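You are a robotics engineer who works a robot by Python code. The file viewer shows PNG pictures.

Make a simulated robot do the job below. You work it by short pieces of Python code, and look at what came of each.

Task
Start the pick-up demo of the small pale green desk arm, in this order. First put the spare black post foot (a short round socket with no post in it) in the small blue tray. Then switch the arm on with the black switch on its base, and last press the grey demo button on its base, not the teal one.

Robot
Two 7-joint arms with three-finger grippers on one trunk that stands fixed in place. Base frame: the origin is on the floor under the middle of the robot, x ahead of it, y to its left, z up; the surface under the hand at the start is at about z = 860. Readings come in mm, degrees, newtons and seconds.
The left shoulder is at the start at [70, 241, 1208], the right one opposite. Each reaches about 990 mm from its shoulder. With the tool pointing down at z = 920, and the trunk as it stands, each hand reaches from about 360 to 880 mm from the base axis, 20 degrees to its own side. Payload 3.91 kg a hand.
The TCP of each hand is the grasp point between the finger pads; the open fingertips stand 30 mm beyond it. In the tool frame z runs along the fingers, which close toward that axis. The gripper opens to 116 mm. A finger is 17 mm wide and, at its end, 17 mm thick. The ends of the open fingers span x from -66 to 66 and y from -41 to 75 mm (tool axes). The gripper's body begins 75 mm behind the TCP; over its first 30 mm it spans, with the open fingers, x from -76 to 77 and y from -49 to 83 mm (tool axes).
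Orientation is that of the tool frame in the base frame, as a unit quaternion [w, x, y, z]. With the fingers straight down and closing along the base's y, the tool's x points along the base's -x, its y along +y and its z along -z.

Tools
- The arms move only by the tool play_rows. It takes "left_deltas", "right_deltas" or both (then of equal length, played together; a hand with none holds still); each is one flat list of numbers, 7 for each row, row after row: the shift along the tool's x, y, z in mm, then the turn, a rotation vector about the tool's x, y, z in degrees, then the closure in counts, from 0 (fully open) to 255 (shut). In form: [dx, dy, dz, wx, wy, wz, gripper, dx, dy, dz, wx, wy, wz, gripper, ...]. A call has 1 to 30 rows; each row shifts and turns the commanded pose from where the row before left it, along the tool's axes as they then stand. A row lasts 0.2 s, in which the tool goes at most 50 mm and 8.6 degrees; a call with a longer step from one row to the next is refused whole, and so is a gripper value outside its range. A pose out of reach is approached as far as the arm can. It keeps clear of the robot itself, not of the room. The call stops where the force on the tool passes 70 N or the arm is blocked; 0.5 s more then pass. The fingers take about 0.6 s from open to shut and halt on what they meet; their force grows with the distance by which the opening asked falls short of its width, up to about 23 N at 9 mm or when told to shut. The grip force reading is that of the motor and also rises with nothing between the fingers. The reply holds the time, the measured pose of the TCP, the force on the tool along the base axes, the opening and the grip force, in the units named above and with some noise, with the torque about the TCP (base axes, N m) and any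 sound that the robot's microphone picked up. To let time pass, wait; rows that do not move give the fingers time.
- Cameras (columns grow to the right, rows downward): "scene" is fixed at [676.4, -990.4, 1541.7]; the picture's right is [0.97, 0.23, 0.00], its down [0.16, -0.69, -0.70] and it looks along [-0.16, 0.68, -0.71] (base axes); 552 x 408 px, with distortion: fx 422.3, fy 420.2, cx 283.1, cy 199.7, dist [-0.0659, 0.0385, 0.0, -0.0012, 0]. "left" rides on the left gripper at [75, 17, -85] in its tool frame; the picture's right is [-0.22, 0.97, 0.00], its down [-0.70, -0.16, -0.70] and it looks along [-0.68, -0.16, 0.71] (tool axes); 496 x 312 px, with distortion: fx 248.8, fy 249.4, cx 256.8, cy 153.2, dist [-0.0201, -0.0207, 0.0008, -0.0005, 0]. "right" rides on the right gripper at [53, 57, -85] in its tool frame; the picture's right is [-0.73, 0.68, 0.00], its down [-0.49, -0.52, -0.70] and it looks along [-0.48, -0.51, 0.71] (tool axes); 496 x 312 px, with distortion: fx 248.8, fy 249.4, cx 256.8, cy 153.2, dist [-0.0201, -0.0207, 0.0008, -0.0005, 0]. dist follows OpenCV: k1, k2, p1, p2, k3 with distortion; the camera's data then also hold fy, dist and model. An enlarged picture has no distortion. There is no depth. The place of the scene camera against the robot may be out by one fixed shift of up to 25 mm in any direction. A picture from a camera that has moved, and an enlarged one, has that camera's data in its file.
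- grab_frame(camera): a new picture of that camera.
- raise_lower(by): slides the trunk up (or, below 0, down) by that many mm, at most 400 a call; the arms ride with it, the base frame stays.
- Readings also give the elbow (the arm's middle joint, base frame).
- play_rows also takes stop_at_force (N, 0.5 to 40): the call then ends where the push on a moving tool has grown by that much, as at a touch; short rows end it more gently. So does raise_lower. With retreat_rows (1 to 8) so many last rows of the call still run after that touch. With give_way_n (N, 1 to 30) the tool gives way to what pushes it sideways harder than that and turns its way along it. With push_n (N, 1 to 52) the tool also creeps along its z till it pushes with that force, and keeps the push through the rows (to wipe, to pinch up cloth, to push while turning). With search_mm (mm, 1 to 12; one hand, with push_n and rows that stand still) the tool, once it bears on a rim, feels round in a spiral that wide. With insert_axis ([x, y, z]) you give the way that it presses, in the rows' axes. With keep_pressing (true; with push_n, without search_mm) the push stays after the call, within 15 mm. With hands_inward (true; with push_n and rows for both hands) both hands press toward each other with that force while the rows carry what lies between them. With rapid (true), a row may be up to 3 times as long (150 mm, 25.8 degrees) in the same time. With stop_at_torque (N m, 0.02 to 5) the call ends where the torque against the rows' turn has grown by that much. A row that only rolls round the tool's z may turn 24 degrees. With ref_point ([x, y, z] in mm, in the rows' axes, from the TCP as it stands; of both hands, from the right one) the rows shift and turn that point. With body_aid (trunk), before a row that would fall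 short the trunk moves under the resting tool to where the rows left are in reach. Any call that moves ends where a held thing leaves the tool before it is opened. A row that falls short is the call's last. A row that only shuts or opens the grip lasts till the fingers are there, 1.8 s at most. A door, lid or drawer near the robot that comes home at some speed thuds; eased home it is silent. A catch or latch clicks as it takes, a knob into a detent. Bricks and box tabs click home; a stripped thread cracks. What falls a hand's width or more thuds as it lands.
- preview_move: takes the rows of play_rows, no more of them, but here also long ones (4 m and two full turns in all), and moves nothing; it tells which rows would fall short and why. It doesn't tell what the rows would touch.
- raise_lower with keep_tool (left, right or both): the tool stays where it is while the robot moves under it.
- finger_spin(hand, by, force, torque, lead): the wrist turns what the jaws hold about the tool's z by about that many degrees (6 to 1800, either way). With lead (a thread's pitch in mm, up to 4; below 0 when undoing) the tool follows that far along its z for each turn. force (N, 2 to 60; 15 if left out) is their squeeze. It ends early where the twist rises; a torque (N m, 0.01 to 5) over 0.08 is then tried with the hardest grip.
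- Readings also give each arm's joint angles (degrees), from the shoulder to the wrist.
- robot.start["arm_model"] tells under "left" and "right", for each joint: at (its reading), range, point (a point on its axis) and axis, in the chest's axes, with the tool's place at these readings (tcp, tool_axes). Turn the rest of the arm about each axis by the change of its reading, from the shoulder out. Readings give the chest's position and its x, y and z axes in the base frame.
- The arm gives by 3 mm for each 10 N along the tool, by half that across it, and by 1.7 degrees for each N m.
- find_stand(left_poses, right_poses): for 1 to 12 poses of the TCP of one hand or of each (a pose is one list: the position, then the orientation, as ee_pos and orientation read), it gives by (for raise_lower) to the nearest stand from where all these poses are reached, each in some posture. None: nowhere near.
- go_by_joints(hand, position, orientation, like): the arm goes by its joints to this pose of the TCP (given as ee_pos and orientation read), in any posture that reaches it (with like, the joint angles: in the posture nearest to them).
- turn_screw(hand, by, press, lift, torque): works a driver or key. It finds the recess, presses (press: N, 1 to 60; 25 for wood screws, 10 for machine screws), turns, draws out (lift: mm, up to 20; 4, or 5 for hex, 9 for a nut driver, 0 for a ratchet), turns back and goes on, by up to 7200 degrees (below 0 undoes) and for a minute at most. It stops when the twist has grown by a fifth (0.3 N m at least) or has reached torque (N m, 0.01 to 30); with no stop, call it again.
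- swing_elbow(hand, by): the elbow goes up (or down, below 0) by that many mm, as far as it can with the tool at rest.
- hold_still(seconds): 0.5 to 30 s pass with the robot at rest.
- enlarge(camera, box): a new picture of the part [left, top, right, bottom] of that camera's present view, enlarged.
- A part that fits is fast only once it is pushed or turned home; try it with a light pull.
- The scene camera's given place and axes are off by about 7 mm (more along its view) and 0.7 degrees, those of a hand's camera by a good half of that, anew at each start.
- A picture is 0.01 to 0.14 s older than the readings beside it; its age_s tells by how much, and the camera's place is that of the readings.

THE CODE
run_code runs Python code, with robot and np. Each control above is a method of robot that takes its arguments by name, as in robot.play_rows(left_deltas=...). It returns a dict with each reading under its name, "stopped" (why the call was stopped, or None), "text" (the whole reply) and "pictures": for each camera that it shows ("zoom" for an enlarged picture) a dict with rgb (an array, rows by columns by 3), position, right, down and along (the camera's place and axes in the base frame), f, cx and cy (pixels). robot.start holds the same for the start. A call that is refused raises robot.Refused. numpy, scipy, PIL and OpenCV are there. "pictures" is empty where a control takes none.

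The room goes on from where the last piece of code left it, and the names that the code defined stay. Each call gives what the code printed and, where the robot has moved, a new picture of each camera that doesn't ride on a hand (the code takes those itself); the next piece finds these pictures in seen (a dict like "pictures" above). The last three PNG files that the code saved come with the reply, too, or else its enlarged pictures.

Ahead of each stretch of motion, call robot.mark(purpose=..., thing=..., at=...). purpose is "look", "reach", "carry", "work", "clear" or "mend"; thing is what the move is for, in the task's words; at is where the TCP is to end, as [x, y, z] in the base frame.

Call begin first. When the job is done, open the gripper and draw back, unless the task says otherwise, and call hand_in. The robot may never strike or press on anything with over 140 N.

Request:
begin()

```text
The code runs in /workdir/runs/start0.
t: 0.0
left_ee_pos: [678.7, -97.0, 1134.0]
left_orientation: [0.0, -0.001, 1.0, 0.001]
left_ft_force: [0.2, 0.3, 0.3]
left_ft_torque: [0.03, 0.0, -0.01]
left_opening: 116.0
left_gripper_force: 0.0
left_joint angles: [128.1, -11.6, 40.4, 54.0, 3.0, -94.0, 68.4]
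left_elbow: [365.4, 146.5, 1409.7]
right_ee_pos: [419.6, -540.0, 1170.5]
right_orientation: [0.0, -0.001, 1.0, 0.0]
right_ft_force: [0.7, 0.2, -0.5]
right_ft_torque: [0.01, -0.02, 0.0]
right_opening: 115.7
right_gripper_force: 0.1
right_joint angles: [162.7, -2.5, -48.5, 109.5, 36.8, -72.4, -35.0]
right_elbow: [200.0, -249.0, 1554.2]
trunk travel left (down, up): [-745.0, 95.0]
chest position: [4.9, -1.3, 1207.5]
chest axes: [[1.0, 0.0004, -0.0039], [-0.0004, 1.0, 0.0017], [0.0039, -0.0017, 1.0]]
at 0 s; pictures: scene
```

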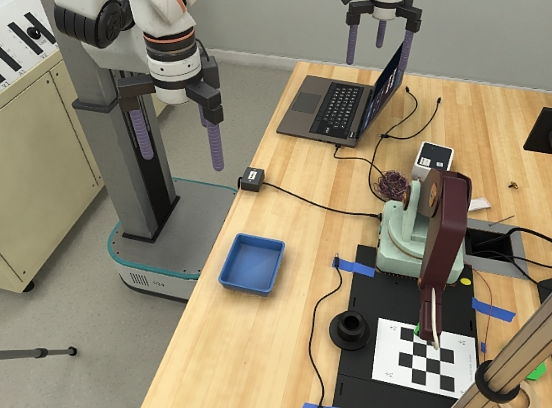

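```python
from PIL import Image
import json
print(robot.start.keys())
print(robot.start['arm_model'])
def save(p,name,scale=1):
    im=Image.fromarray(p['rgb'])
    if scale!=1: im=im.resize((int(im.width*scale),int(im.height*scale)),Image.LANCZOS)
    im.save(name)
sc=robot.start['pictures']['scene']
print({k:v for k,v in sc.items() if k!='rgb'})
save(sc,'scene.png',2)
L=robot.grab_frame(camera='left')['pictures']['left']
R=robot.grab_frame(camera='right')['pictures']['right']
print({k:v for k,v in L.items() if k!='rgb'})
print({k:v for k,v in R.items() if k!='rgb'})
save(L,'l.png',2);save(R,'r.png',2)
```

```text
dict_keys(['stopped', 'text', 't', 'left_ee_pos', 'left_orientation', 'left_ft_force', 'left_ft_torque', 'left_opening', 'left_gripper_force', 'left_joint angles', 'left_elbow', 'right_ee_pos', 'right_orientation', 'right_ft_force', 'right_ft_torque', 'right_opening', 'right_gripper_force', 'right_joint angles', 'right_elbow', 'trunk travel left (down, up)', 'chest position', 'chest axes', 'pictures', 'arm_model'])
{'left': {'at': [128.07, -11.58, 40.45, 54.03, 2.96, -93.96, 68.41], 'range': [[-66.0, 170.0], [-23.0, 147.0], [-147.0, 147.0], [2.0, 144.0], [-164.0, 164.0], [-164.0, 164.0], [-172.0, 172.0]], 'point': [[65.3, 167.1, 0.3], [65.3, 243.0, 0.2], [150.7, 220.8, 67.7], [361.9, 148.4, 203.0], [468.7, 76.4, 208.1], [667.7, -91.4, 157.4], [668.1, -91.5, 102.5]], 'axis': [[0.0, -1.0, 0.0017], [-0.6197, 0.0013, 0.7848], [-0.7688, 0.1998, -0.6075], [0.522, 0.7448, -0.4157], [-0.7505, 0.6326, 0.1911], [-0.8086, -0.3182, 0.4949], [-0.0076, 0.0025, 1.0]], 'slides': [False, False, False, False, False, False, False], 'tcp': [669.4, -91.9, -67.5], 'tool_axes': [[-1.0, -0.0009, -0.0076], [-0.0009, 1.0, -0.0025], [0.0076, -0.0025, -1.0]]}, 'right': {'at': [162.73, -2.52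, -48.55, 109.51, 36.79, -72.39, -34.97], 'range': [[-66.0, 170.0], [-23.0, 147.0], [-147.0, 147.0], [2.0, 144.0], [-164.0, 164.0], [-164.0, 164.0], [-172.0, 172.0]], 'point': [[65.3, -163.0, 0.9], [65.3, -238.9, 1.0], [97.8, -233.9, 107.1], [194.6, -246.4, 349.3], [273.9, -343.2, 318.1], [408.6, -534.4, 193.2], [409.0, -534.5, 138.2]], 'axis': [[0.0, -1.0, 0.0017], [0.9561, -0.0005, -0.2931], [0.2928, 0.0456, 0.9551], [0.708, 0.661, -0.2486], [0.5079, -0.7213, -0.4709], [-0.4914, -0.7117, -0.5021], [0.0079, -0.0028, -1.0]], 'slides': [False, False, False, False, False, False, False], 'tcp': [410.4, -535.0, -31.8], 'tool_axes': [[-1.0, -0.0014, -0.0079], [-0.0014, 1.0, -0.0029], [0.0079, -0.0028, -1.0]]}}
{'position': array([ 676.4, -990.4, 1541.7]), 'right': array([0.9739, 0.227 , 0.    ]), 'down': array([ 0.1615, -0.693 , -0.7026]), 'along': array([-0.1595,  0.6843, -0.7115]), 'f': 422.3, 'cx': 283.1, 'cy': 199.7, 'fy': 420.2, 'dist': array([-0.0659,  0.0385,  0.    , -0.0012,  0.    ]), 'model': 'radial', 'age_s': 0.056}
{'position': array([ 602.6,  -76.9, 1219.1]), 'right': array([ 2.221e-01,  9.750e-01, -5.000e-04]), 'down': array([ 0.697 , -0.1583,  0.6994]), 'along': array([ 0.6818, -0.1556, -0.7147]), 'f': 248.8, 'cx': 256.8, 'cy': 153.2, 'fy': 249.4, 'dist': array([-0.0201, -0.0207,  0.0008, -0.0005,  0.    ]), 'model': 'radial', 'age_s': 0.051}
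{'position': array([ 366.8, -481.3, 1255.4]), 'right': array([ 7.314e-01,  6.819e-01, -4.000e-04]), 'down': array([ 0.488 , -0.5229,  0.6989]), 'along': array([ 0.4764, -0.5113, -0.7152]), 'f': 248.8, 'cx': 256.8, 'cy': 153.2, 'fy': 249.4, 'dist': array([-0.0201, -0.0207,  0.0008, -0.0005,  0.    ]), 'model': 'radial', 'age_s': 0.051}
at 0 s; pictures: scene.png, l.png, r.png
```

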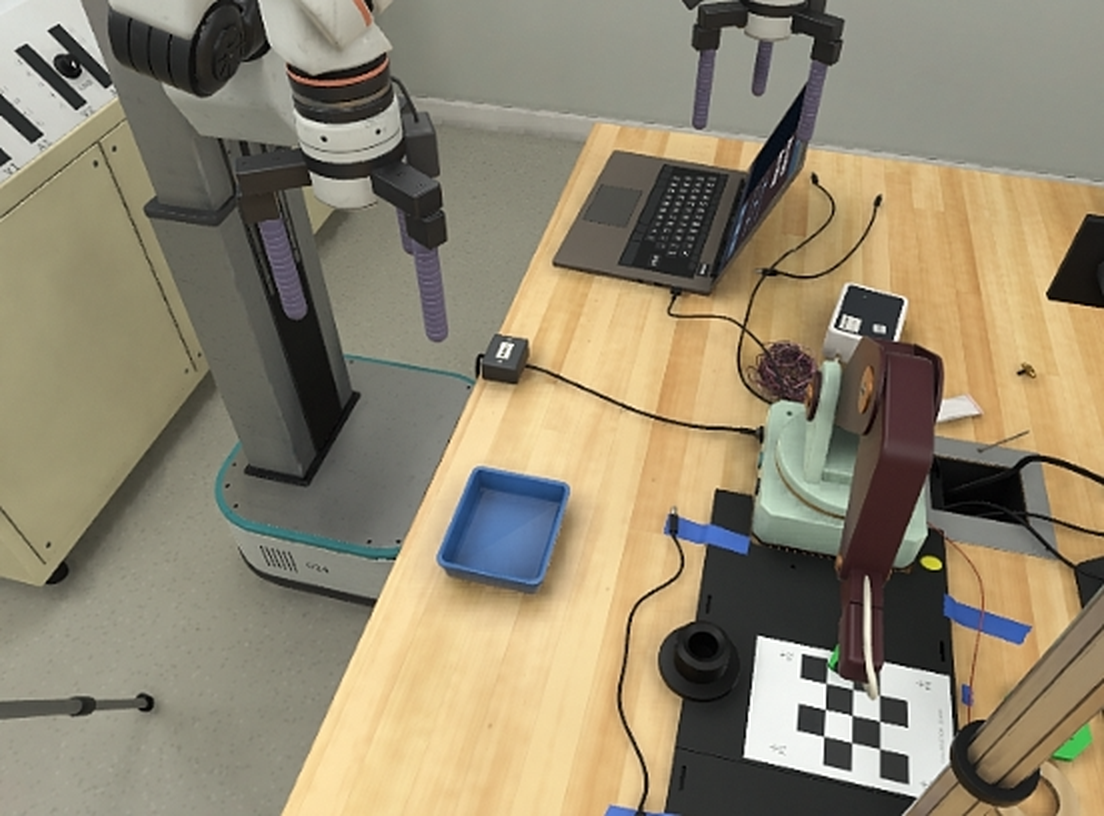

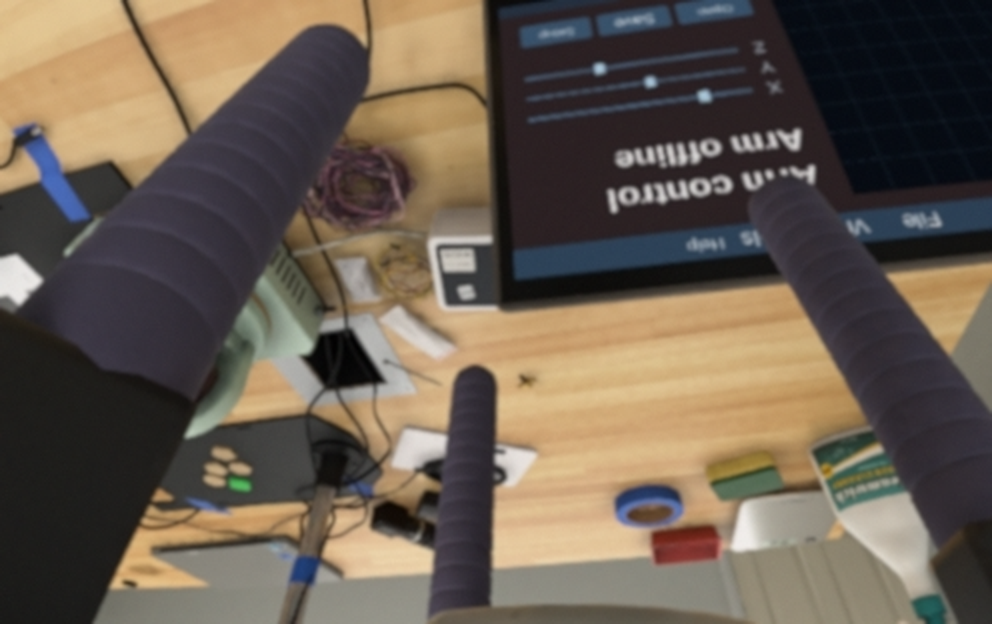

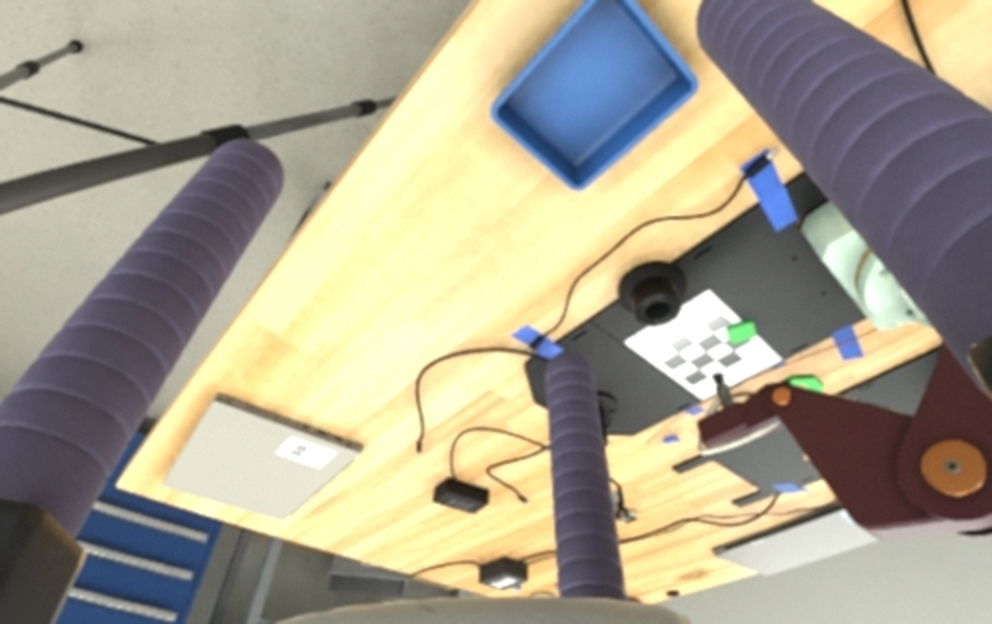

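```python
def enl(cam,box,name):
    r=robot.enlarge(camera=cam,box=box)
    p=r['pictures']['zoom']
    save(p,name)
    print(name,p['rgb'].shape,{k:v for k,v in p.items() if k!='rgb'})
    return p
z1=enl('scene',[305,290,395,360],'z1.png')
z2=enl('scene',[360,160,490,290],'z2.png')
z3=enl('scene',[205,222,300,305],'z3.png')
```

```text
z1.png (411, 552, 3) {'position': array([ 676.4, -990.4, 1541.7]), 'right': array([0.9739, 0.227 , 0.    ]), 'down': array([ 0.1615, -0.693 , -0.7026]), 'along': array([-0.1595,  0.6843, -0.7115]), 'f': 2402.3, 'cx': -109.5, 'cy': -518.0, 'age_s': 0.056}
z2.png (411, 552, 3) {'position': array([ 676.4, -990.4, 1541.7]), 'right': array([0.9739, 0.227 , 0.    ]), 'down': array([ 0.1615, -0.693 , -0.7026]), 'along': array([-0.1595,  0.6843, -0.7115]), 'f': 1305.8, 'cx': -169.1, 'cy': 125.2, 'age_s': 0.056}
z3.png (411, 552, 3) {'position': array([ 676.4, -990.4, 1541.7]), 'right': array([0.9739, 0.227 , 0.    ]), 'down': array([ 0.1615, -0.693 , -0.7026]), 'along': array([-0.1595,  0.6843, -0.7115]), 'f': 2064.3, 'cx': 426.2, 'cy': -109.5, 'age_s': 0.056}
at 0 s; pictures: z1.png, z2.png, z3.png
```

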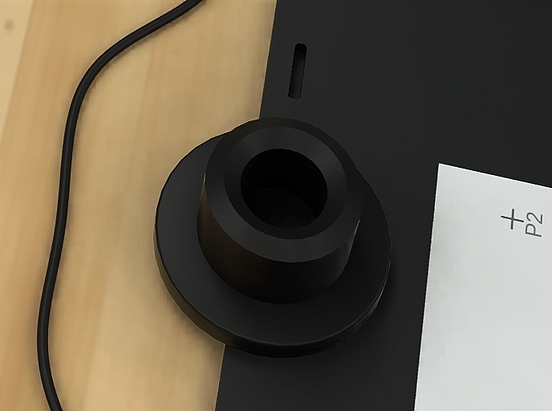

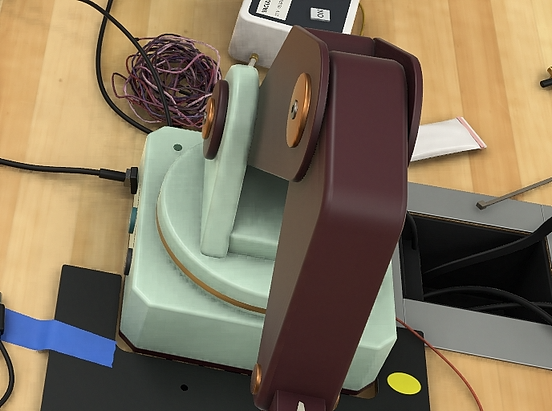

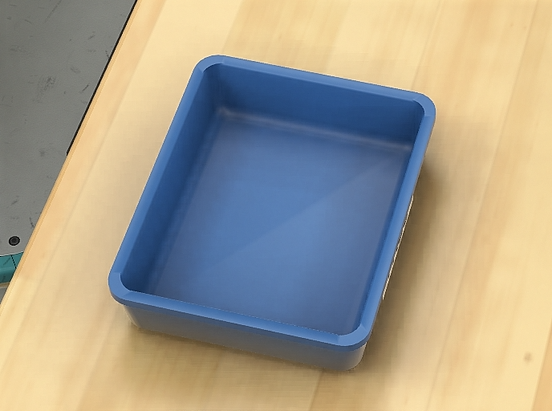

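```python
z4=enl('scene',[365,195,425,275],'z1.png')
z5=enl('right',[295,115,365,175],'z2.png')
z6=enl('right',[380,80,480,180],'z3.png')
```

```text
z1.png (411, 552, 3) {'position': array([ 676.4, -990.4, 1541.7]), 'right': array([0.9739, 0.227 , 0.    ]), 'down': array([ 0.1615, -0.693 , -0.7026]), 'along': array([-0.1595,  0.6843, -0.7115]), 'f': 2137.4, 'cx': -294.8, 'cy': 23.8, 'age_s': 0.056}
z2.png (312, 496, 3) {'position': array([ 366.8, -481.3, 1255.4]), 'right': array([ 7.314e-01,  6.819e-01, -4.000e-04]), 'down': array([ 0.488 , -0.5229,  0.6989]), 'along': array([ 0.4764, -0.5113, -0.7152]), 'f': 1288.3, 'cx': -133.1, 'cy': 198.5, 'age_s': 0.051}
z3.png (312, 496, 3) {'position': array([ 366.8, -481.3, 1255.4]), 'right': array([ 7.314e-01,  6.819e-01, -4.000e-04]), 'down': array([ 0.488 , -0.5229,  0.6989]), 'along': array([ 0.4764, -0.5113, -0.7152]), 'f': 746.9, 'cx': -287.8, 'cy': 228.8, 'age_s': 0.051}
at 0 s; pictures: z1.png, z2.png, z3.png
```

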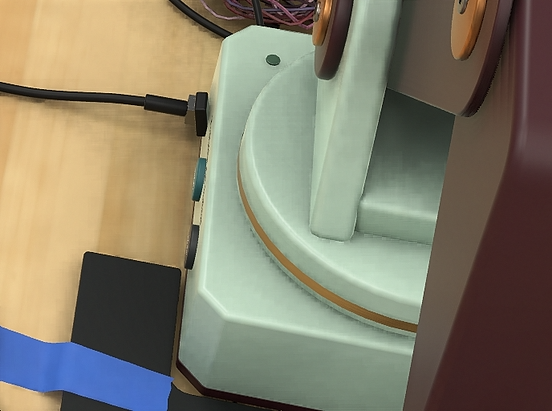

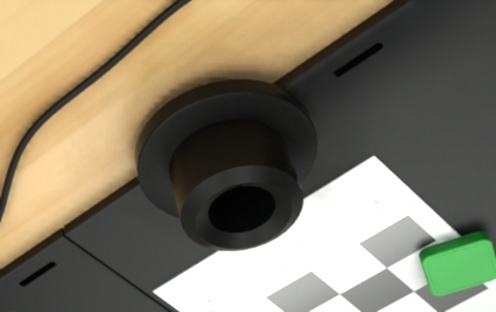

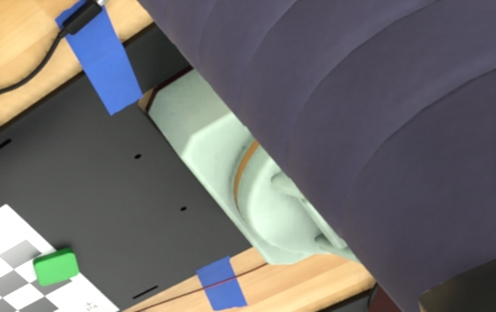

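```python
z7=enl('left',[110,100,210,200],'z1.png')
z8=enl('left',[135,130,185,180],'z2.png')
z9=enl('scene',[400,130,470,190],'z3.png')
```

```text
z1.png (312, 496, 3) {'position': array([ 602.6,  -76.9, 1219.1]), 'right': array([ 2.221e-01,  9.750e-01, -5.000e-04]), 'down': array([ 0.697 , -0.1583,  0.6994]), 'along': array([ 0.6818, -0.1556, -0.7147]), 'f': 768.7, 'cx': 549.6, 'cy': 166.1, 'age_s': 0.051}
z2.png (312, 496, 3) {'position': array([ 602.6,  -76.9, 1219.1]), 'right': array([ 2.221e-01,  9.750e-01, -5.000e-04]), 'down': array([ 0.697 , -0.1583,  0.6994]), 'along': array([ 0.6818, -0.1556, -0.7147]), 'f': 1547.4, 'cx': 852.7, 'cy': 144.8, 'age_s': 0.051}
z3.png (411, 552, 3) {'position': array([ 676.4, -990.4, 1541.7]), 'right': array([0.9739, 0.227 , 0.    ]), 'down': array([ 0.1615, -0.693 , -0.7026]), 'along': array([-0.1595,  0.6843, -0.7115]), 'f': 2833.1, 'cx': -754.8, 'cy': 476.4, 'age_s': 0.056}
at 0 s; pictures: z1.png, z2.png, z3.png
```

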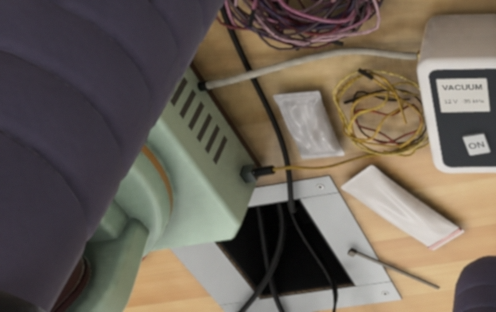

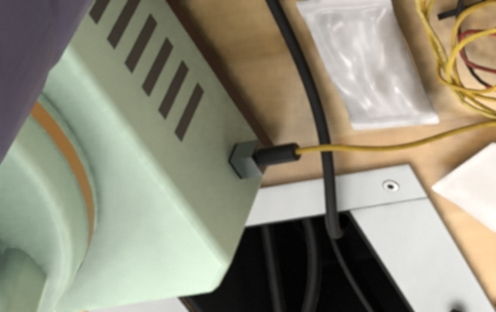

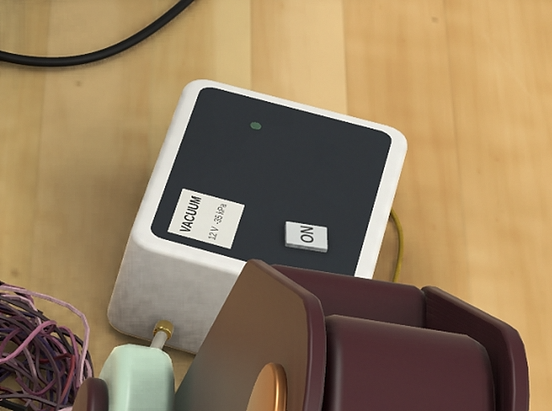

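```python
import cv2
from scipy.spatial.transform import Rotation as Rot
def ray(p,u,v):
    f=p['f'];fy=p.get('fy',f)
    if 'dist' in p and p['dist'] is not None:
        K=np.array([[f,0,p['cx']],[0,fy,p['cy']],[0,0,1]])
        x,y=cv2.undistortPoints(np.array([[[u,v]]],float),K,np.array(p['dist']))[0,0]
    else:
        x,y=(u-p['cx'])/f,(v-p['cy'])/fy
    d=x*np.array(p['right'])+y*np.array(p['down'])+np.array(p['along'])
    return np.array(p['position'],float),d/np.linalg.norm(d)
def onz(p,u,v,z):
    o,d=ray(p,u,v);return o+d*(z-o[2])/d[2]
def proj(p,X):
    X=np.atleast_2d(np.array(X,float))-np.array(p['position'])
    C=np.stack([X@p['right'],X@p['down'],X@p['along']],1)
    f=p['f'];fy=p.get('fy',f)
    K=np.array([[f,0,p['cx']],[0,fy,p['cy']],[0,0,1]])
    d=np.array(p['dist']) if p.get('dist') is not None else np.zeros(5)
    return cv2.projectPoints(C,np.zeros(3),np.zeros(3),K,d)[0][:,0,:]
def tri(*obs):
    A=np.zeros((3,3));b=np.zeros(3);rs=[]
    for p,u,v in obs:
        o,d=ray(p,u,v);M=np.eye(3)-np.outer(d,d);A+=M;b+=M@o;rs.append((o,M))
    X=np.linalg.solve(A,b)
    return X,[round(float(np.linalg.norm(M@(X-o))),1) for o,M in rs]
np.set_printoptions(precision=1,suppress=True)
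print('foot top',tri((z1,284,178),(z5,242,208)))
print('paper corner',tri((z1,439,164),(z5,374,156)))
print('slot',tri((z1,298,70),(z5,358,60)))
for z in (860,865,870):
  print(z,onz(z1,439,164,z),onz(z5,374,156,z))
# tray corners top
print(tri((z3,114,297),(R,493/2,110/2)))
print(tri((z3,364,345),(R,578/2,189/2)))
print(tri((z3,434,97),(R,697/2,85/2)))
for uv in [(203,57),(434,97),(364,345),(112,297)]:
    print(onz(z3,*uv,895))
```

```text
foot top (array([ 706.6, -633.7,  910.5]), [3.0, 3.0])
paper corner (array([ 754.8, -596.9,  874.4]), [1.8, 1.8])
slot (array([ 708.9, -574.3,  873.5]), [2.5, 2.5])
860 [ 757.8 -586.8  860. ] [ 767.4 -602.1  860. ]
865 [ 757.2 -589.7  865. ] [ 762.4 -600.6  865. ]
870 [ 756.6 -592.7  870. ] [ 757.3 -599.1  870. ]
(array([ 462.9, -600.8,  893. ]), [4.2, 4.2])
(array([ 558.2, -601.6,  894.5]), [4.9, 4.9])
(array([ 557.3, -485.9,  895. ]), [5.5, 5.5])
[ 464.4 -482.   895. ]
[ 560.9 -481.   895. ]
[ 562.  -598.5  895. ]
[ 466.4 -599.8  895. ]
at 0 s; pictures: none, as the robot has not moved
```

```python
za=enl('scene',[395,270,475,360],'z1.png')
zb=enl('right',[335,160,435,240],'z2.png')
zc=enl('right',[255,170,345,312],'z3.png')
print(onz(R,600/2,410/2,870))
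```

```text
z1.png (411, 552, 3) {'position': array([ 676.4, -990.4, 1541.7]), 'right': array([1. , 0.2, 0. ]), 'down': array([ 0.2, -0.7, -0.7]), 'along': array([-0.2,  0.7, -0.7]), 'f': 1858.8, 'cx': -403.7, 'cy': -313.1, 'age_s': 0.056}
z2.png (312, 496, 3) {'position': array([ 366.8, -481.3, 1255.4]), 'right': array([ 0.7,  0.7, -0. ]), 'down': array([ 0.5, -0.5,  0.7]), 'along': array([ 0.5, -0.5, -0.7]), 'f': 948.8, 'cx': -249.5, 'cy': -25.9, 'age_s': 0.051}
z3.png (312, 496, 3) {'position': array([ 366.8, -481.3, 1255.4]), 'right': array([ 0.7,  0.7, -0. ]), 'down': array([ 0.5, -0.5,  0.7]), 'along': array([ 0.5, -0.5, -0.7]), 'f': 537.3, 'cx': 152.9, 'cy': -36.3, 'age_s': 0.051}
[ 843.6 -820.4  870. ]
at 0 s; pictures: z1.png, z2.png, z3.png
```

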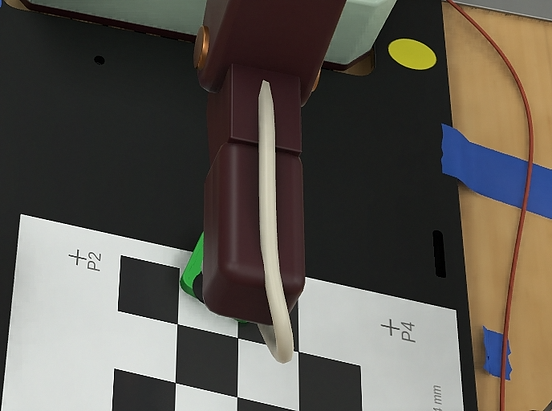

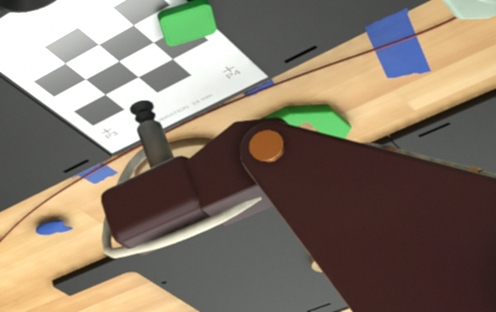

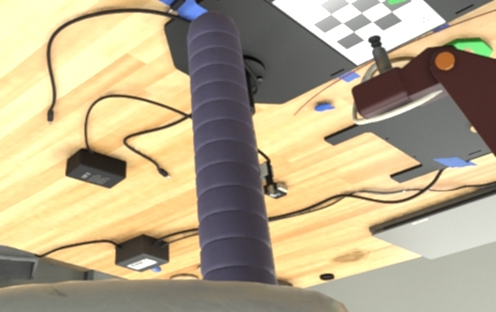

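```python
print('wrist pin',tri((za,202,45),(zb,266,146)))
print('hose tip',tri((za,287,360),(zb,108,250)))
print('head front top',tri((za,212,290),(zb,118,243)))
print('elbow pin',tri((z2,297,110),(R,953/2,466/2)))
print('base corner',tri((z4,178,365),(z6,153,92)))
print('holes',tri((za,99,60),(z6,138,156)))
for z in (865,):
    print(onz(z4,178,365,z),onz(z4,205,392,z))
for z in (900,910,920,925,930,940):
    print(z,'top',onz(z4,198,290,z),onz(z4,221,42,z),'grey',onz(z4,190,246,z),'teal',onz(z4,198,180,z),'jack',onz(z4,195,113,z))
```

```text
wrist pin (array([ 798.3, -586.2,  992.3]), [1.0, 1.0])
hose tip (array([ 827. , -692.6,  989.9]), [2.2, 2.2])
head front top (array([ 803.8, -677.8,  999.9]), [4.6, 4.6])
elbow pin (array([ 794.4, -500.7, 1097.1]), [0.6, 0.6])
base corner (array([ 741.3, -485.8,  872.2]), [2.4, 2.4])
holes (array([ 782.5, -515.4,  871.9]), [1.6, 1.6])
[ 743.5 -477.8  865. ] [ 754.5 -488.1  865. ]
900 top [ 744.8 -468.1  900. ] [ 745.2 -334.7  900. ] grey [ 740.4 -447.5  900. ] teal [ 741.  -413.3  900. ] jack [ 737.4 -377.7  900. ]
910 top [ 743.7 -476.2  910. ] [ 744.1 -344.9  910. ] grey [ 739.4 -456.   910. ] teal [ 740.  -422.3  910. ] jack [ 736.4 -387.2  910. ]
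920 top [ 742.7 -484.4  920. ] [ 743.  -355.1  920. ] grey [ 738.4 -464.4  920. ] teal [ 739.  -431.3  920. ] jack [ 735.5 -396.7  920. ]
925 top [ 742.1 -488.5  925. ] [ 742.5 -360.2  925. ] grey [ 737.9 -468.7  925. ] teal [ 738.5 -435.8  925. ] jack [ 735.  -401.5  925. ]
930 top [ 741.6 -492.5  930. ] [ 742.  -365.3  930. ] grey [ 737.4 -472.9  930. ] teal [ 738.  -440.3  930. ] jack [ 734.5 -406.3  930. ]
940 top [ 740.5 -500.7  940. ] [ 740.9 -375.5  940. ] grey [ 736.4 -481.3  940. ] teal [ 737.  -449.3  940. ] jack [ 733.6 -415.8  940. ]
at 0 s; pictures: none, as the robot has not moved
```

```python
def q2R(q): return Rot.from_quat([q[1],q[2],q[3],q[0]])
def R2q(r):
    x,y,z,w=r.as_quat();return [w,x,y,z]
DOWN=Rot.from_matrix(np.diag([-1,1,-1.]))
def yaw(a): return Rot.from_euler('z',a,degrees=True)*DOWN
state={'r':robot.start}
def cur(hand='right'):
    r=state['r'];return np.array(r[hand+'_ee_pos'],float),q2R(r[hand+'_orientation'])
def rows_from(poses,hand='right'):
    p,Rr=cur(hand);out=[]
    for P,Q,g in poses:
        d=Rr.inv().apply(np.array(P)-p);w=(Rr.inv()*Q).as_rotvec(degrees=True)
        out+=list(d)+list(w)+[int(round(g))];p=np.array(P,float);Rr=Q
    return [float(x) for x in out]
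def ease(n,ramp=2):
    v=np.array([min(1,(i+0.7)/(ramp+.2),(n-i-0.3)/(ramp+.2)) for i in range(n)]);return np.cumsum(v)/v.sum()
def bez(pts,m=400):
    t=np.linspace(0,1,m)[:,None];P=[np.array(p,float)[None,:]*np.ones((m,1)) for p in pts]
    while len(P)>1: P=[(1-t)*a+t*b for a,b in zip(P[:-1],P[1:])]
    return P[0]
def path(ctrl,Q1,g0,g1,n,hand='right',ramp=2,rspan=(0,1),gspan=(0,1),poly=None):
    p,Q0=cur(hand)
    B=bez([p]+list(ctrl)) if poly is None else poly
    s=np.r_[0,np.cumsum(np.linalg.norm(np.diff(B,axis=0),axis=1))];s/=s[-1]
    rv=(Q0.inv()*Q1).as_rotvec();poses=[]
    for e in ease(n,ramp):
        P=np.array([np.interp(e,s,B[:,k]) for k in range(3)])
        er=np.clip((e-rspan[0])/(rspan[1]-rspan[0]),0,1);eg=np.clip((e-gspan[0])/(gspan[1]-gspan[0]),0,1)
        poses.append((P,Q0*Rot.from_rotvec(rv*er),g0+(g1-g0)*eg))
    return poses
def show(r,hand='right'):
    print('t',r['t'],'stopped',r['stopped'])
    for k in ('ee_pos','orientation','ft_force','ft_torque','opening','gripper_force','joint angles','elbow'): print(' ',k,list(np.array(r[hand+'_'+k]).ravel().tolist()))
    for l in r['text'].split('\n'):
        if not l.startswith(('left_','right_','t:','chest','trunk')): print(l)
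def play(poses,hand='right',**kw):
    r=robot.play_rows(**{hand+'_deltas':rows_from(poses,hand)},**kw);state['r']=r;show(r,hand);return r
def prev(poses,hand='right'):
    rw=rows_from(poses,hand);a=np.array(rw).reshape(-1,7)
    print('max step',np.linalg.norm(a[:,:3],axis=1).max(),np.linalg.norm(a[:,3:6],axis=1).max())
    print(robot.preview_move(**{hand+'_deltas':rw})['text'])
P1=path([[620,-605,1050]],yaw(60),0,70,10)
prev(P1)
prev(P1+[([706,-633,960],yaw(60),70),([706,-633,912],yaw(60),70),([706,-633,970],yaw(60),70),([512,-542,970],yaw(60),70),([512,-542,905],yaw(60),70)])
```

```text
max step 29.66386713798892 7.3193277030097965
every row is in reach
max step 214.28252378577216 7.3193277030097965
every row is in reach
at 0 s; pictures: scene
```

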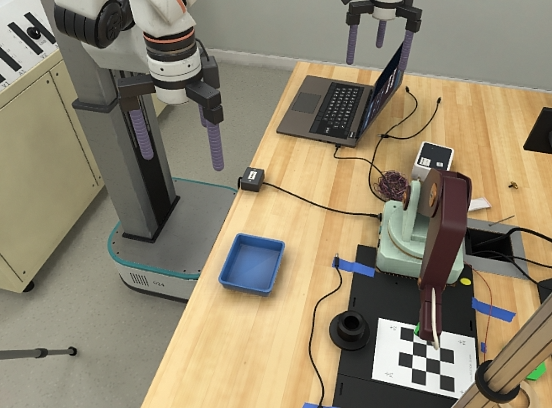

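```python
robot.mark(purpose='reach',thing='spare black post foot',at=[706,-633,912])
r=play(path([[620,-605,1050]],yaw(60),0,20,10))
A=robot.grab_frame(camera='right')['pictures']['right'];save(A,'r.png',2)
print(proj(A,[[706,-633,890],[740,-410,890]]))
u,v=proj(A,[706,-633,890])[0]
a1=enl('right',[u-55,v-42,u+55,v+42],'z1.png')
u,v=proj(A,[740,-410,890])[0]
a2=enl('right',[u-65,v-40,u+65,v+40],'z2.png')
```

```text
t 3.2 stopped None
  ee_pos [618.2, -602.9, 1050.1]
  orientation [-0.002, -0.5, 0.866, -0.001]
  ft_force [0.8, 0.4, -0.4]
  ft_torque [0.05, 0.04, 0.02]
  opening [108.8]
  gripper_force [0.0]
  joint angles [137.0, 21.0, -27.7, 71.6, 25.4, -72.3, -76.4]
  elbow [323.9, -385.6, 1434.7]
right joints allow a turn about the tool's z of: [260.0, -140.0]
[[213.9 100.4]
 [372.2 152.6]]
z1.png (312, 496, 3) {'position': array([ 542.8, -618.9, 1137.5]), 'right': array([-0.2,  1. , -0. ]), 'down': array([0.7, 0.2, 0.7]), 'along': array([ 0.7,  0.2, -0.7]), 'f': 916.6, 'cx': 407.3, 'cy': 351.3, 'age_s': 0.032}
z2.png (312, 496, 3) {'position': array([ 542.8, -618.9, 1137.5]), 'right': array([-0.2,  1. , -0. ]), 'down': array([0.7, 0.2, 0.7]), 'along': array([ 0.7,  0.2, -0.7]), 'f': 923.9, 'cx': -187.5, 'cy': 158.5, 'age_s': 0.032}
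at 3 s; pictures: scene, r.png, z1.png, z2.png
```

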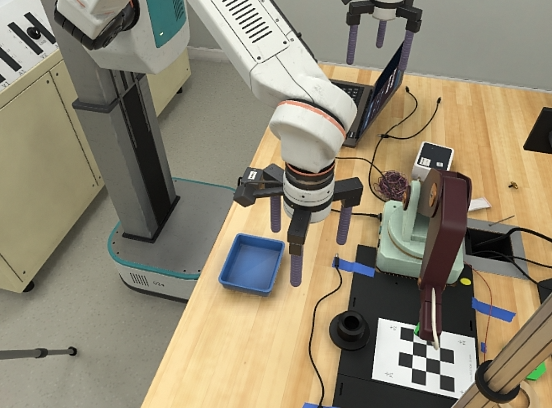

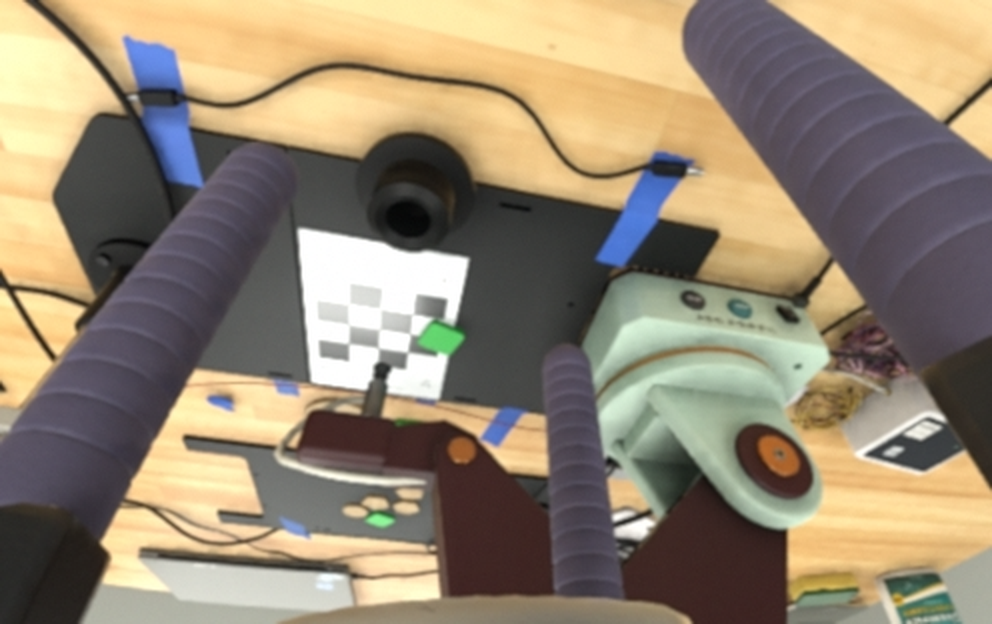

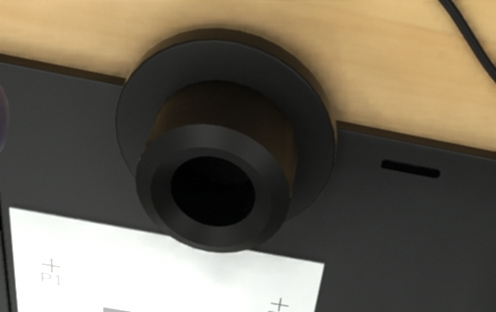

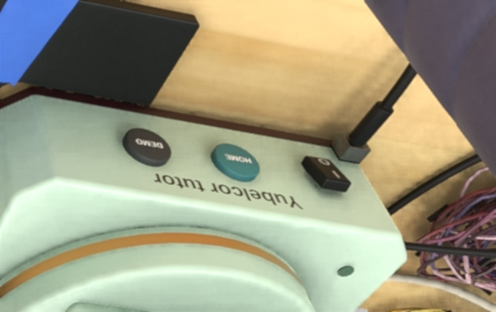

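```python
def enlr(cam,box,name,scale=2):
    p=robot.enlarge(camera=cam,box=[float(b) for b in box])['pictures']['zoom']
    save(p,name,scale);print(name,p['f']);return p
a3=enlr('right',[372,141,418,171],'z1.png')
a4=enlr('right',[335,137,381,167],'z2.png')
print('foot top R,A',tri((a1,213,191),(z5,242,208)))
print('foot top sc,A',tri((a1,213,191),(z1,284,178)))
print('paper corner',tri((a1,324,263),(z5,374,156)),tri((a1,324,263),(z1,439,164)))
print('paper corner2',tri((a1,9,208),(z5,153,291)))
print('slot',tri((a1,410,168),(z5,358,60)),tri((a1,410,168),(z1,298,70)))
print('led',tri((a2,345,271),(z4,273,60)))
print('mat corner',tri((a2,198,24),(z4,84,252)))
print('grey',tri((a2,147,143),(z4,188,246)))
print('teal',tri((a2,235,158),(z4,196,180)))
s1=enlr('scene',[255,170,375,300],'z3.png')
```

```text
z1.png 2556.9
z2.png 2572.7
foot top R,A (array([ 718.6, -642.4,  894.4]), [0.4, 0.4])
foot top sc,A (array([ 705.8, -638. ,  916.6]), [3.9, 3.9])
paper corner (array([ 765.3, -601.6,  861.9]), [0.1, 0.1]) (array([ 753.9, -600.7,  879.1]), [2.7, 2.7])
paper corner2 (array([ 769.5, -719. ,  857.7]), [0.2, 0.2])
slot (array([ 717.2, -578.8,  860.9]), [0.2, 0.2]) (array([ 708.3, -579. ,  879.4]), [3.4, 3.4])
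led (array([ 764.4, -361.2,  917.9]), [2.0, 2.0])
mat corner (array([ 701.3, -441.8,  873.1]), [3.5, 3.5])
grey (array([ 739.3, -448.5,  896. ]), [3.2, 3.2])
teal (array([ 740.5, -411.8,  893.6]), [3.0, 3.0])
z3.png 1319.2
at 3 s; pictures: z1.png, z2.png, z3.png
```

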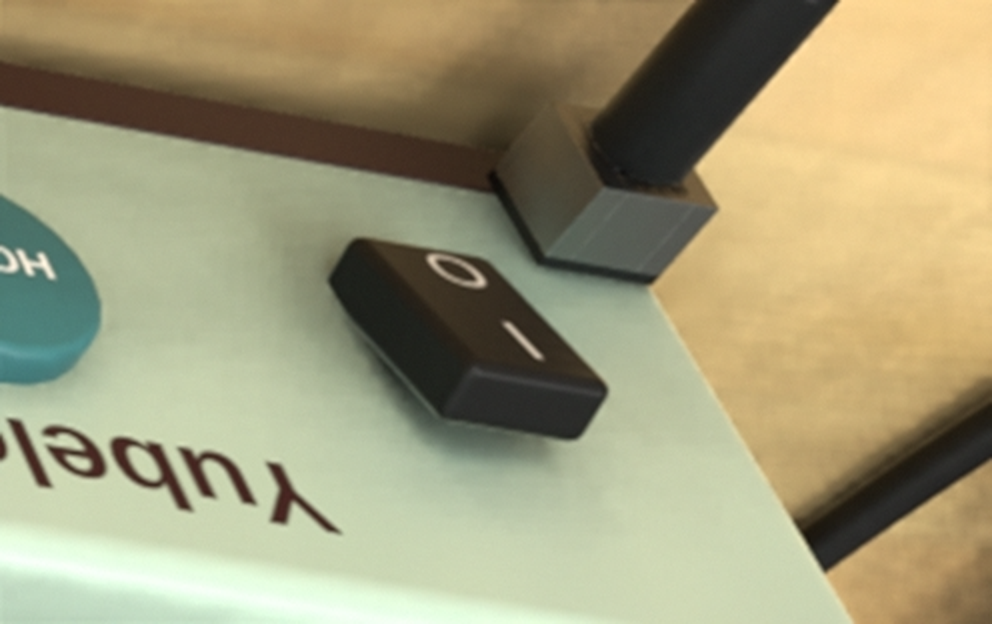

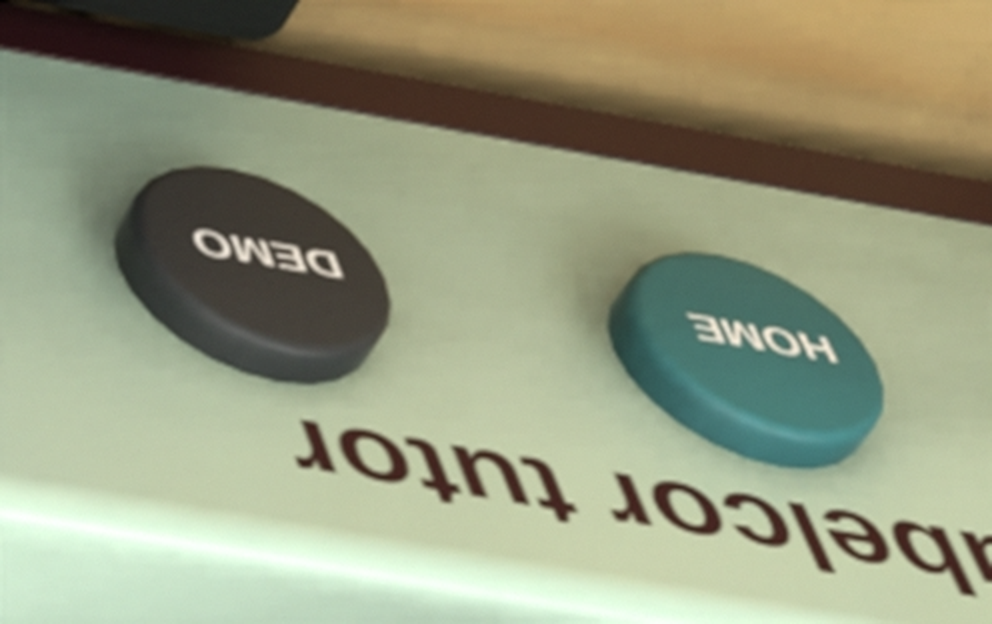

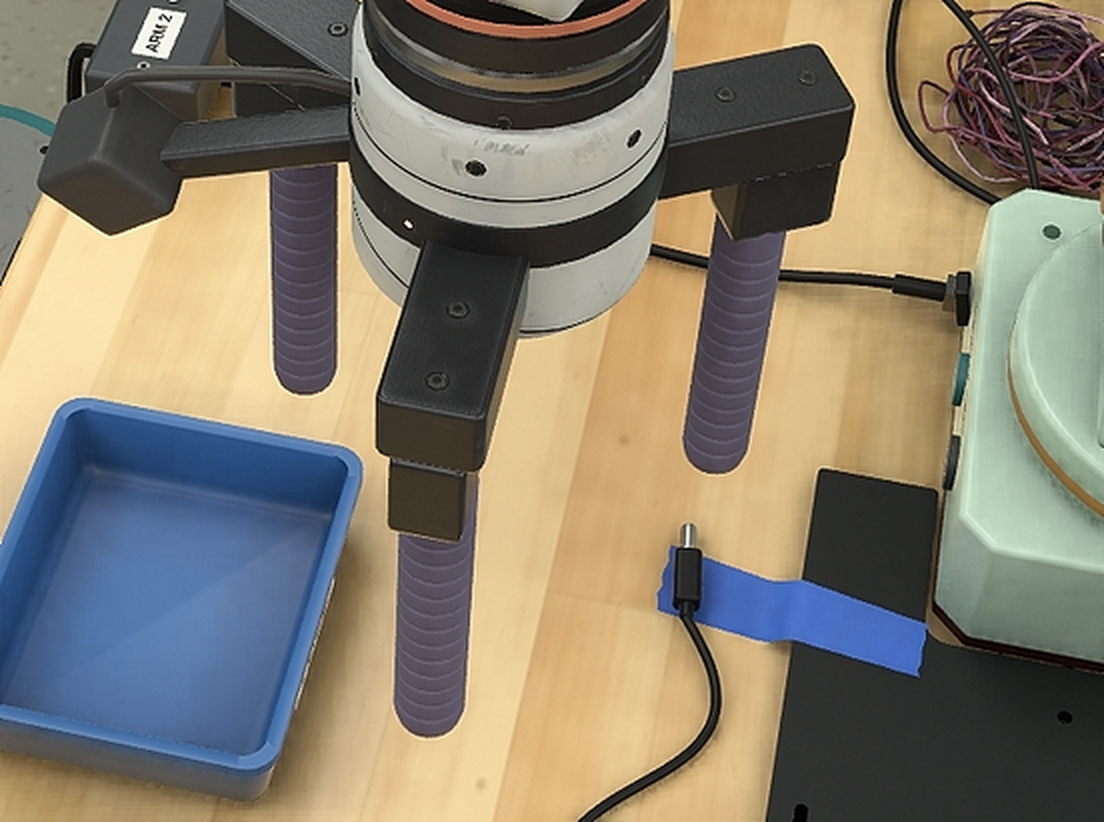

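```python
rA=state['r']
s2=enlr('scene',[335,20,420,80],'z1.png')
def tips(r,hand='right'):
    p=np.array(r[hand+'_ee_pos']);Q=q2R(r[hand+'_orientation']);rad=r[hand+'_opening']/2+8.5
    return np.array([p+Q.apply([rad*np.cos(np.radians(a)),rad*np.sin(np.radians(a)),21.5]) for a in (90,210,330)])
print(proj(s1,tips(rA))*2,proj(s2,tips(rA,'left'))*2,proj(A,tips(rA))*2)
ft=[]
for u,v in proj(A,tips(rA)):
    v=max(v,26)
    ft.append(robot.enlarge(camera='right',box=[float(u-40),float(v-25),float(u+40),float(v+25)])['pictures']['zoom'])
ims=[]
for p,T in zip(ft,tips(rA)):
    im=p['rgb'].copy()
    d=T-p['position'];D=np.linalg.norm(d);d/=D;e1=np.cross(d,[0,0,1]);e1/=np.linalg.norm(e1);e2=np.cross(d,e1)
    for a in np.linspace(0,2*np.pi,60):
        u,v=proj(p,T+8.5*(np.cos(a)*e1+np.sin(a)*e2))[0];cv2.circle(im,(int(round(u)),int(round(v))),1,(255,0,0),-1)
    ims.append(im)
Image.fromarray(np.vstack(ims)).save('z2.png')
```

```text
z1.png 2674.5
[[292.9 391.9]
 [720.4 469.2]
 [425.7 744.7]] [[561.6 319.1]
 [872.  618.2]
 [176.1 542.3]] [[719.5  42. ]
 [563.8 370.4]
 [261.5 182. ]]
at 3 s; pictures: z1.png, z2.png
```

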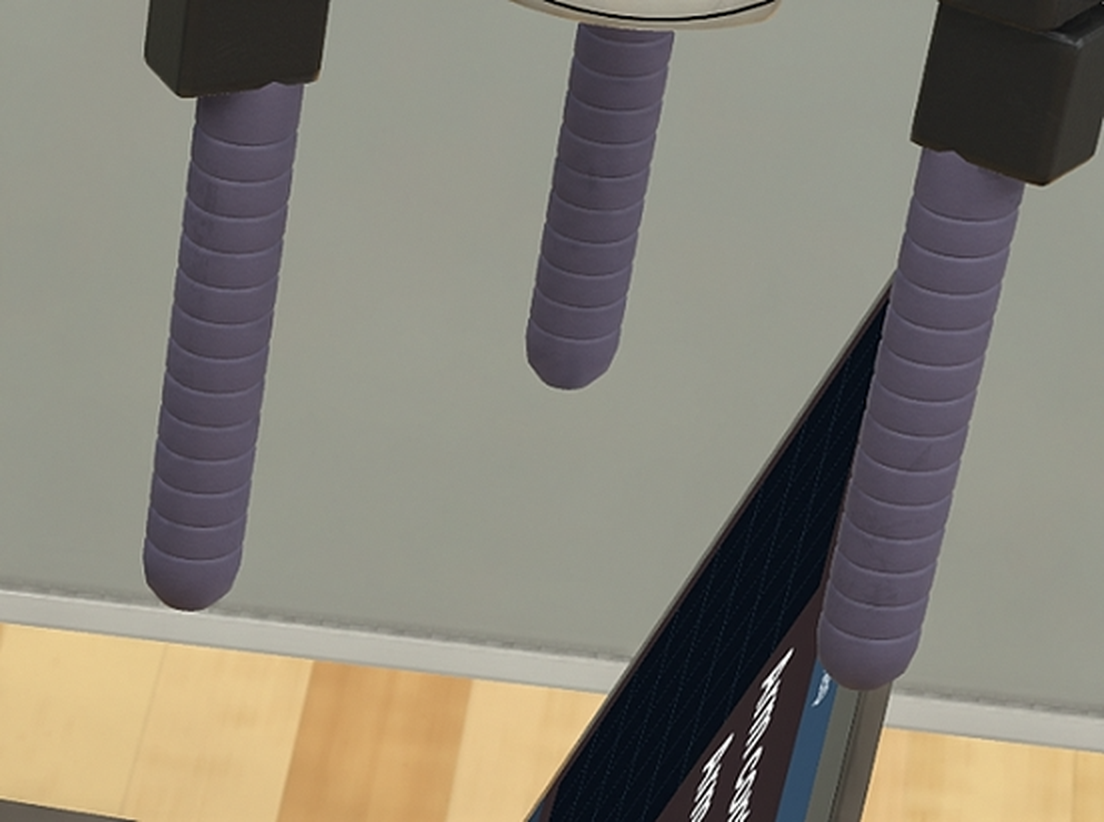

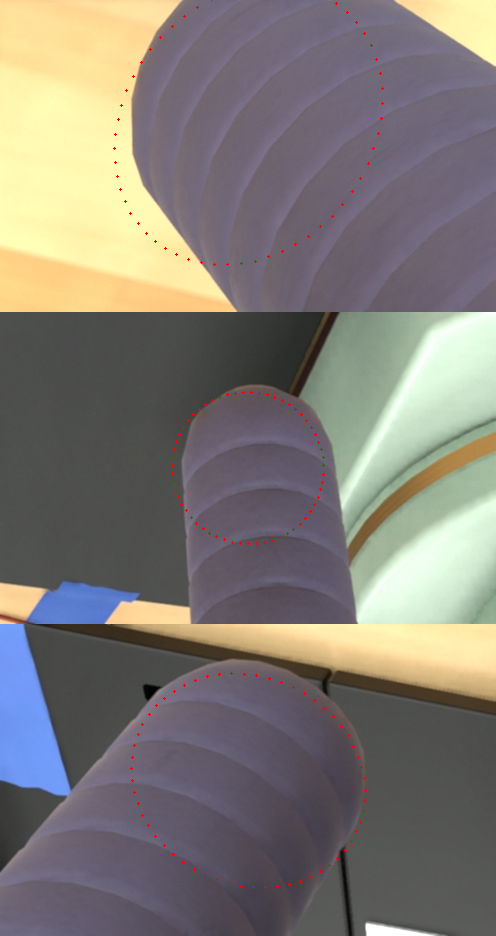

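```python
from scipy.optimize import least_squares
def corr(p,c):
    # c: shift (camera axes, mm), turn (camera axes, deg)
    M=np.stack([p['right'],p['down'],p['along']],1);U,_,Vt=np.linalg.svd(M);M=U@Vt
    q=dict(p);q['position']=np.array(p['position'])+M@c[:3]
    M2=M@Rot.from_rotvec(c[3:],degrees=True).as_matrix()
    q['right'],q['down'],q['along']=M2.T;return q
def isscene(p): return abs(p['position'][2]-1541.7)<.2
known=[]
for T,uv in zip(tips(rA),[(305,363),(715,441),(430,702)]): known.append((s1,T,np.array(uv)/2))
for T,uv in zip(tips(rA,'left'),[(573,346),(868,638),(191,563)]): known.append((s2,T,np.array(uv)/2))
for p,T,o in zip(ft,tips(rA),[(22,-18),(9,-6),(-1,-14)]): known.append((p,T,proj(p,T)[0]+o))
T0=tips(robot.start);print(proj(sc,T0)*2)
known+= [(sc,T0[1],np.array([435,329])/2-.25),(sc,T0[2],np.array([295,307])/2-.25)]
pts={'foot':[(a1,213,191),(z5,242,208),(z1,284,178)],
'paper':[(a1,324,263),(z5,374,156),(z1,439,164)],
'paper2':[(a1,9,208),(z5,153,291),(sc,744/2,758/2)],
'slot':[(a1,410,168),(z5,358,60),(z1,298,70)],
'led':[(a2,345,271),(z4,273,60)],
'matc':[(a2,197,26),(z4,84,252)],
'hole':[(za,99,60),(z6,138,156),(A,570/2,304/2)],
'wpin':[(za,202,45),(zb,266,146),(A,461/2,450/2)],
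'epin':[(z2,294,110),(R,953/2,466/2),(A,779/2,455/2)],
'tr1':[(z3,114,292),(R,496/2,111/2)],
'tr2':[(z3,362,341),(R,577/2,188/2)],
'tr3':[(z3,432,100),(R,696/2,85/2)],
'grey':[(a2,148,143),(z4,188,246)],'teal':[(a2,237,158),(z4,196,180)]}
def BA():
    global CS,CH,PT
    names=list(pts);X0=np.concatenate([np.zeros(12)]+[tri(*pts[n])[0] for n in names])
    def res(x):
        cs,ch=x[:6],x[6:12];o=[cs/np.array([14,14,16,.6,.6,.6]),ch/np.array([2.5,2.5,3,.35,.35,.35])]
        def e(p,X,uv,s):
            q=corr(p,cs if isscene(p) else ch);D=(X-q['position'])@q['along']
            return (proj(q,X)[0]-uv)*D/p['f']/s
        for p,T,uv in known:o.append(e(p,T,uv,1.0 if isscene(p) else .4))
        for i,n in enumerate(names):
            for p,u,v in pts[n]:o.append(e(p,x[12+3*i:15+3*i],np.array([u,v]),0.7 if p['f']>500 else 1.3))
        return np.concatenate(o)
    s=least_squares(res,X0);CS,CH=s.x[:6],s.x[6:12];PT={n:s.x[12+3*i:15+3*i] for i,n in enumerate(names)}
    sd=np.sqrt(np.diag(np.linalg.inv(s.jac.T@s.jac)))
    print('cs',CS.round(2).tolist(),'ch',CH.round(2).tolist(),'rms',np.sqrt(np.mean(s.fun**2)),'max',abs(s.fun).max())
    for i,n in enumerate(names):print(n,PT[n],sd[12+3*i:15+3*i])
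BA()
def C(p): return corr(p,CS if isscene(p) else CH)
```

```text
[[400.2 245.8]
 [425.8 335.5]
 [277.9 312.7]]
cs [-8.32, 18.6, -2.2, 1.09, 0.17, -0.11] ch [-0.45, 1.04, 1.35, -0.15, -0.39, 0.96] rms 7.186455286194893 max 51.12159137683274
foot [ 703.3 -640.9  914.6] [0.9 0.5 1.3]
paper [ 750.7 -604.2  880.6] [1.  0.6 1.4]
paper2 [ 749.4 -713.1  880.1] [1.3 0.8 1.7]
slot [ 705.9 -581.7  879.6] [0.9 0.6 1.4]
led [ 757.5 -379.1  932.1] [1.2 2.  1.9]
matc [ 696.5 -455.6  888.7] [1.  1.7 2.3]
hole [ 777.7 -524.   879.5] [1.1 0.8 1.5]
wpin [ 793.5 -594.7  995.9] [1.  0.8 1.1]
epin [ 784.1 -477.8 1065.7] [1.  1.3 1.1]
tr1 [ 462.4 -603.4  894.7] [0.8 1.  1.7]
tr2 [ 556.  -605.3  897.2] [0.8 1.  1.7]
tr3 [ 556.  -491.8  899.2] [0.8 1.1 1.7]
grey [ 733.7 -460.1  907.6] [1.1 1.5 1.9]
teal [ 734.5 -425.8  907.2] [1.1 1.8 2. ]
at 3 s; pictures: none, as the robot has not moved
```

```python
pts['epin']=pts['epin'][:2]
BA()
```

```text
cs [-0.39, 3.53, -25.99, -0.17, -0.21, -0.54] ch [-1.03, 0.34, 1.5, -0.14, 0.1, 0.2] rms 0.5519530568351273 max 1.857909009476808
foot [ 713.2 -640.7  903.3] [0.9 0.6 1.3]
paper [ 762.8 -602.1  866.8] [1.1 0.6 1.5]
paper2 [ 762.8 -715.7  866.7] [1.4 0.8 1.7]
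slot [ 715.3 -579.4  866.2] [0.9 0.6 1.5]
led [ 768.  -361.5  915.7] [1.2 2.1 2. ]
matc [ 705.2 -442.3  868.1] [1.1 1.8 2.5]
hole [ 790.  -519.1  865.8] [1.1 0.9 1.6]
wpin [ 806.5 -590.8  988. ] [1.  0.8 1.1]
epin [ 799.  -503.3 1096.2] [1.  1.4 1.3]
tr1 [ 463.  -606.8  885.8] [0.9 1.  1.7]
tr2 [ 560.  -606.8  887.4] [0.8 0.9 1.7]
tr3 [ 558.9 -490.2  889.1] [0.8 1.1 1.8]
grey [ 744.3 -447.4  889.8] [1.1 1.6 2.1]
teal [ 744.8 -410.7  888.7] [1.2 1.9 2.2]
at 3 s; pictures: none, as the robot has not moved
```

```python
def circ(c,r,n=48): 
    a=np.linspace(0,2*np.pi,n);return np.array(c)+r*np.stack([np.cos(a),np.sin(a),0*a],1)
def over(p,sets,scale=2):
    im=cv2.resize(p['rgb'],None,fx=scale,fy=scale,interpolation=cv2.INTER_CUBIC)
    im=(255*(im/255.)**0.6).astype(np.uint8)
    for S in sets:
        for u,v in proj(C(p),S): cv2.circle(im,(int(round((u+.5)*scale)),int(round((v+.5)*scale))),1,(255,0,0),-1)
    return im
fx,fy_=713.2,-640.7
S=[circ([fx,fy_,866.5],35),circ([fx,fy_,873],35),circ([fx,fy_,873],23),circ([fx,fy_,901],23),circ([fx,fy_,903.3],12.5)]
Image.fromarray(over(a1,S)).save('z1.png');Image.fromarray(over(z1,S)).save('z2.png')
for nm,uvs,z in [('outer',[(160,160),(325,73),(402,230),(240,328)],887.5),('inner',[(170,165),(320,84),(390,225),(240,312)],887.5),('floor',[(185,200),(315,128),(385,230)],862)]:
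    print(nm,[onz(C(z3),*uv,z) for uv in uvs])
print(onz(C(z3),250,352,860))
```

```text
outer [array([ 459.9, -544.5,  887.5]), array([ 512.2, -485. ,  887.5]), array([ 562.9, -554.2,  887.5]), array([ 514.5, -611.9,  887.5])]
inner [array([ 464.6, -545.9,  887.5]), array([ 511.8, -491.2,  887.5]), array([ 557.7, -553. ,  887.5]), array([ 512.4, -605.2,  887.5])]
floor [array([ 468.1, -543.7,  862. ]), array([ 509.8, -495. ,  862. ]), array([ 551.7, -538.5,  862. ])]
[ 514.7 -605.   860. ]
at 3 s; pictures: z1.png, z2.png
```

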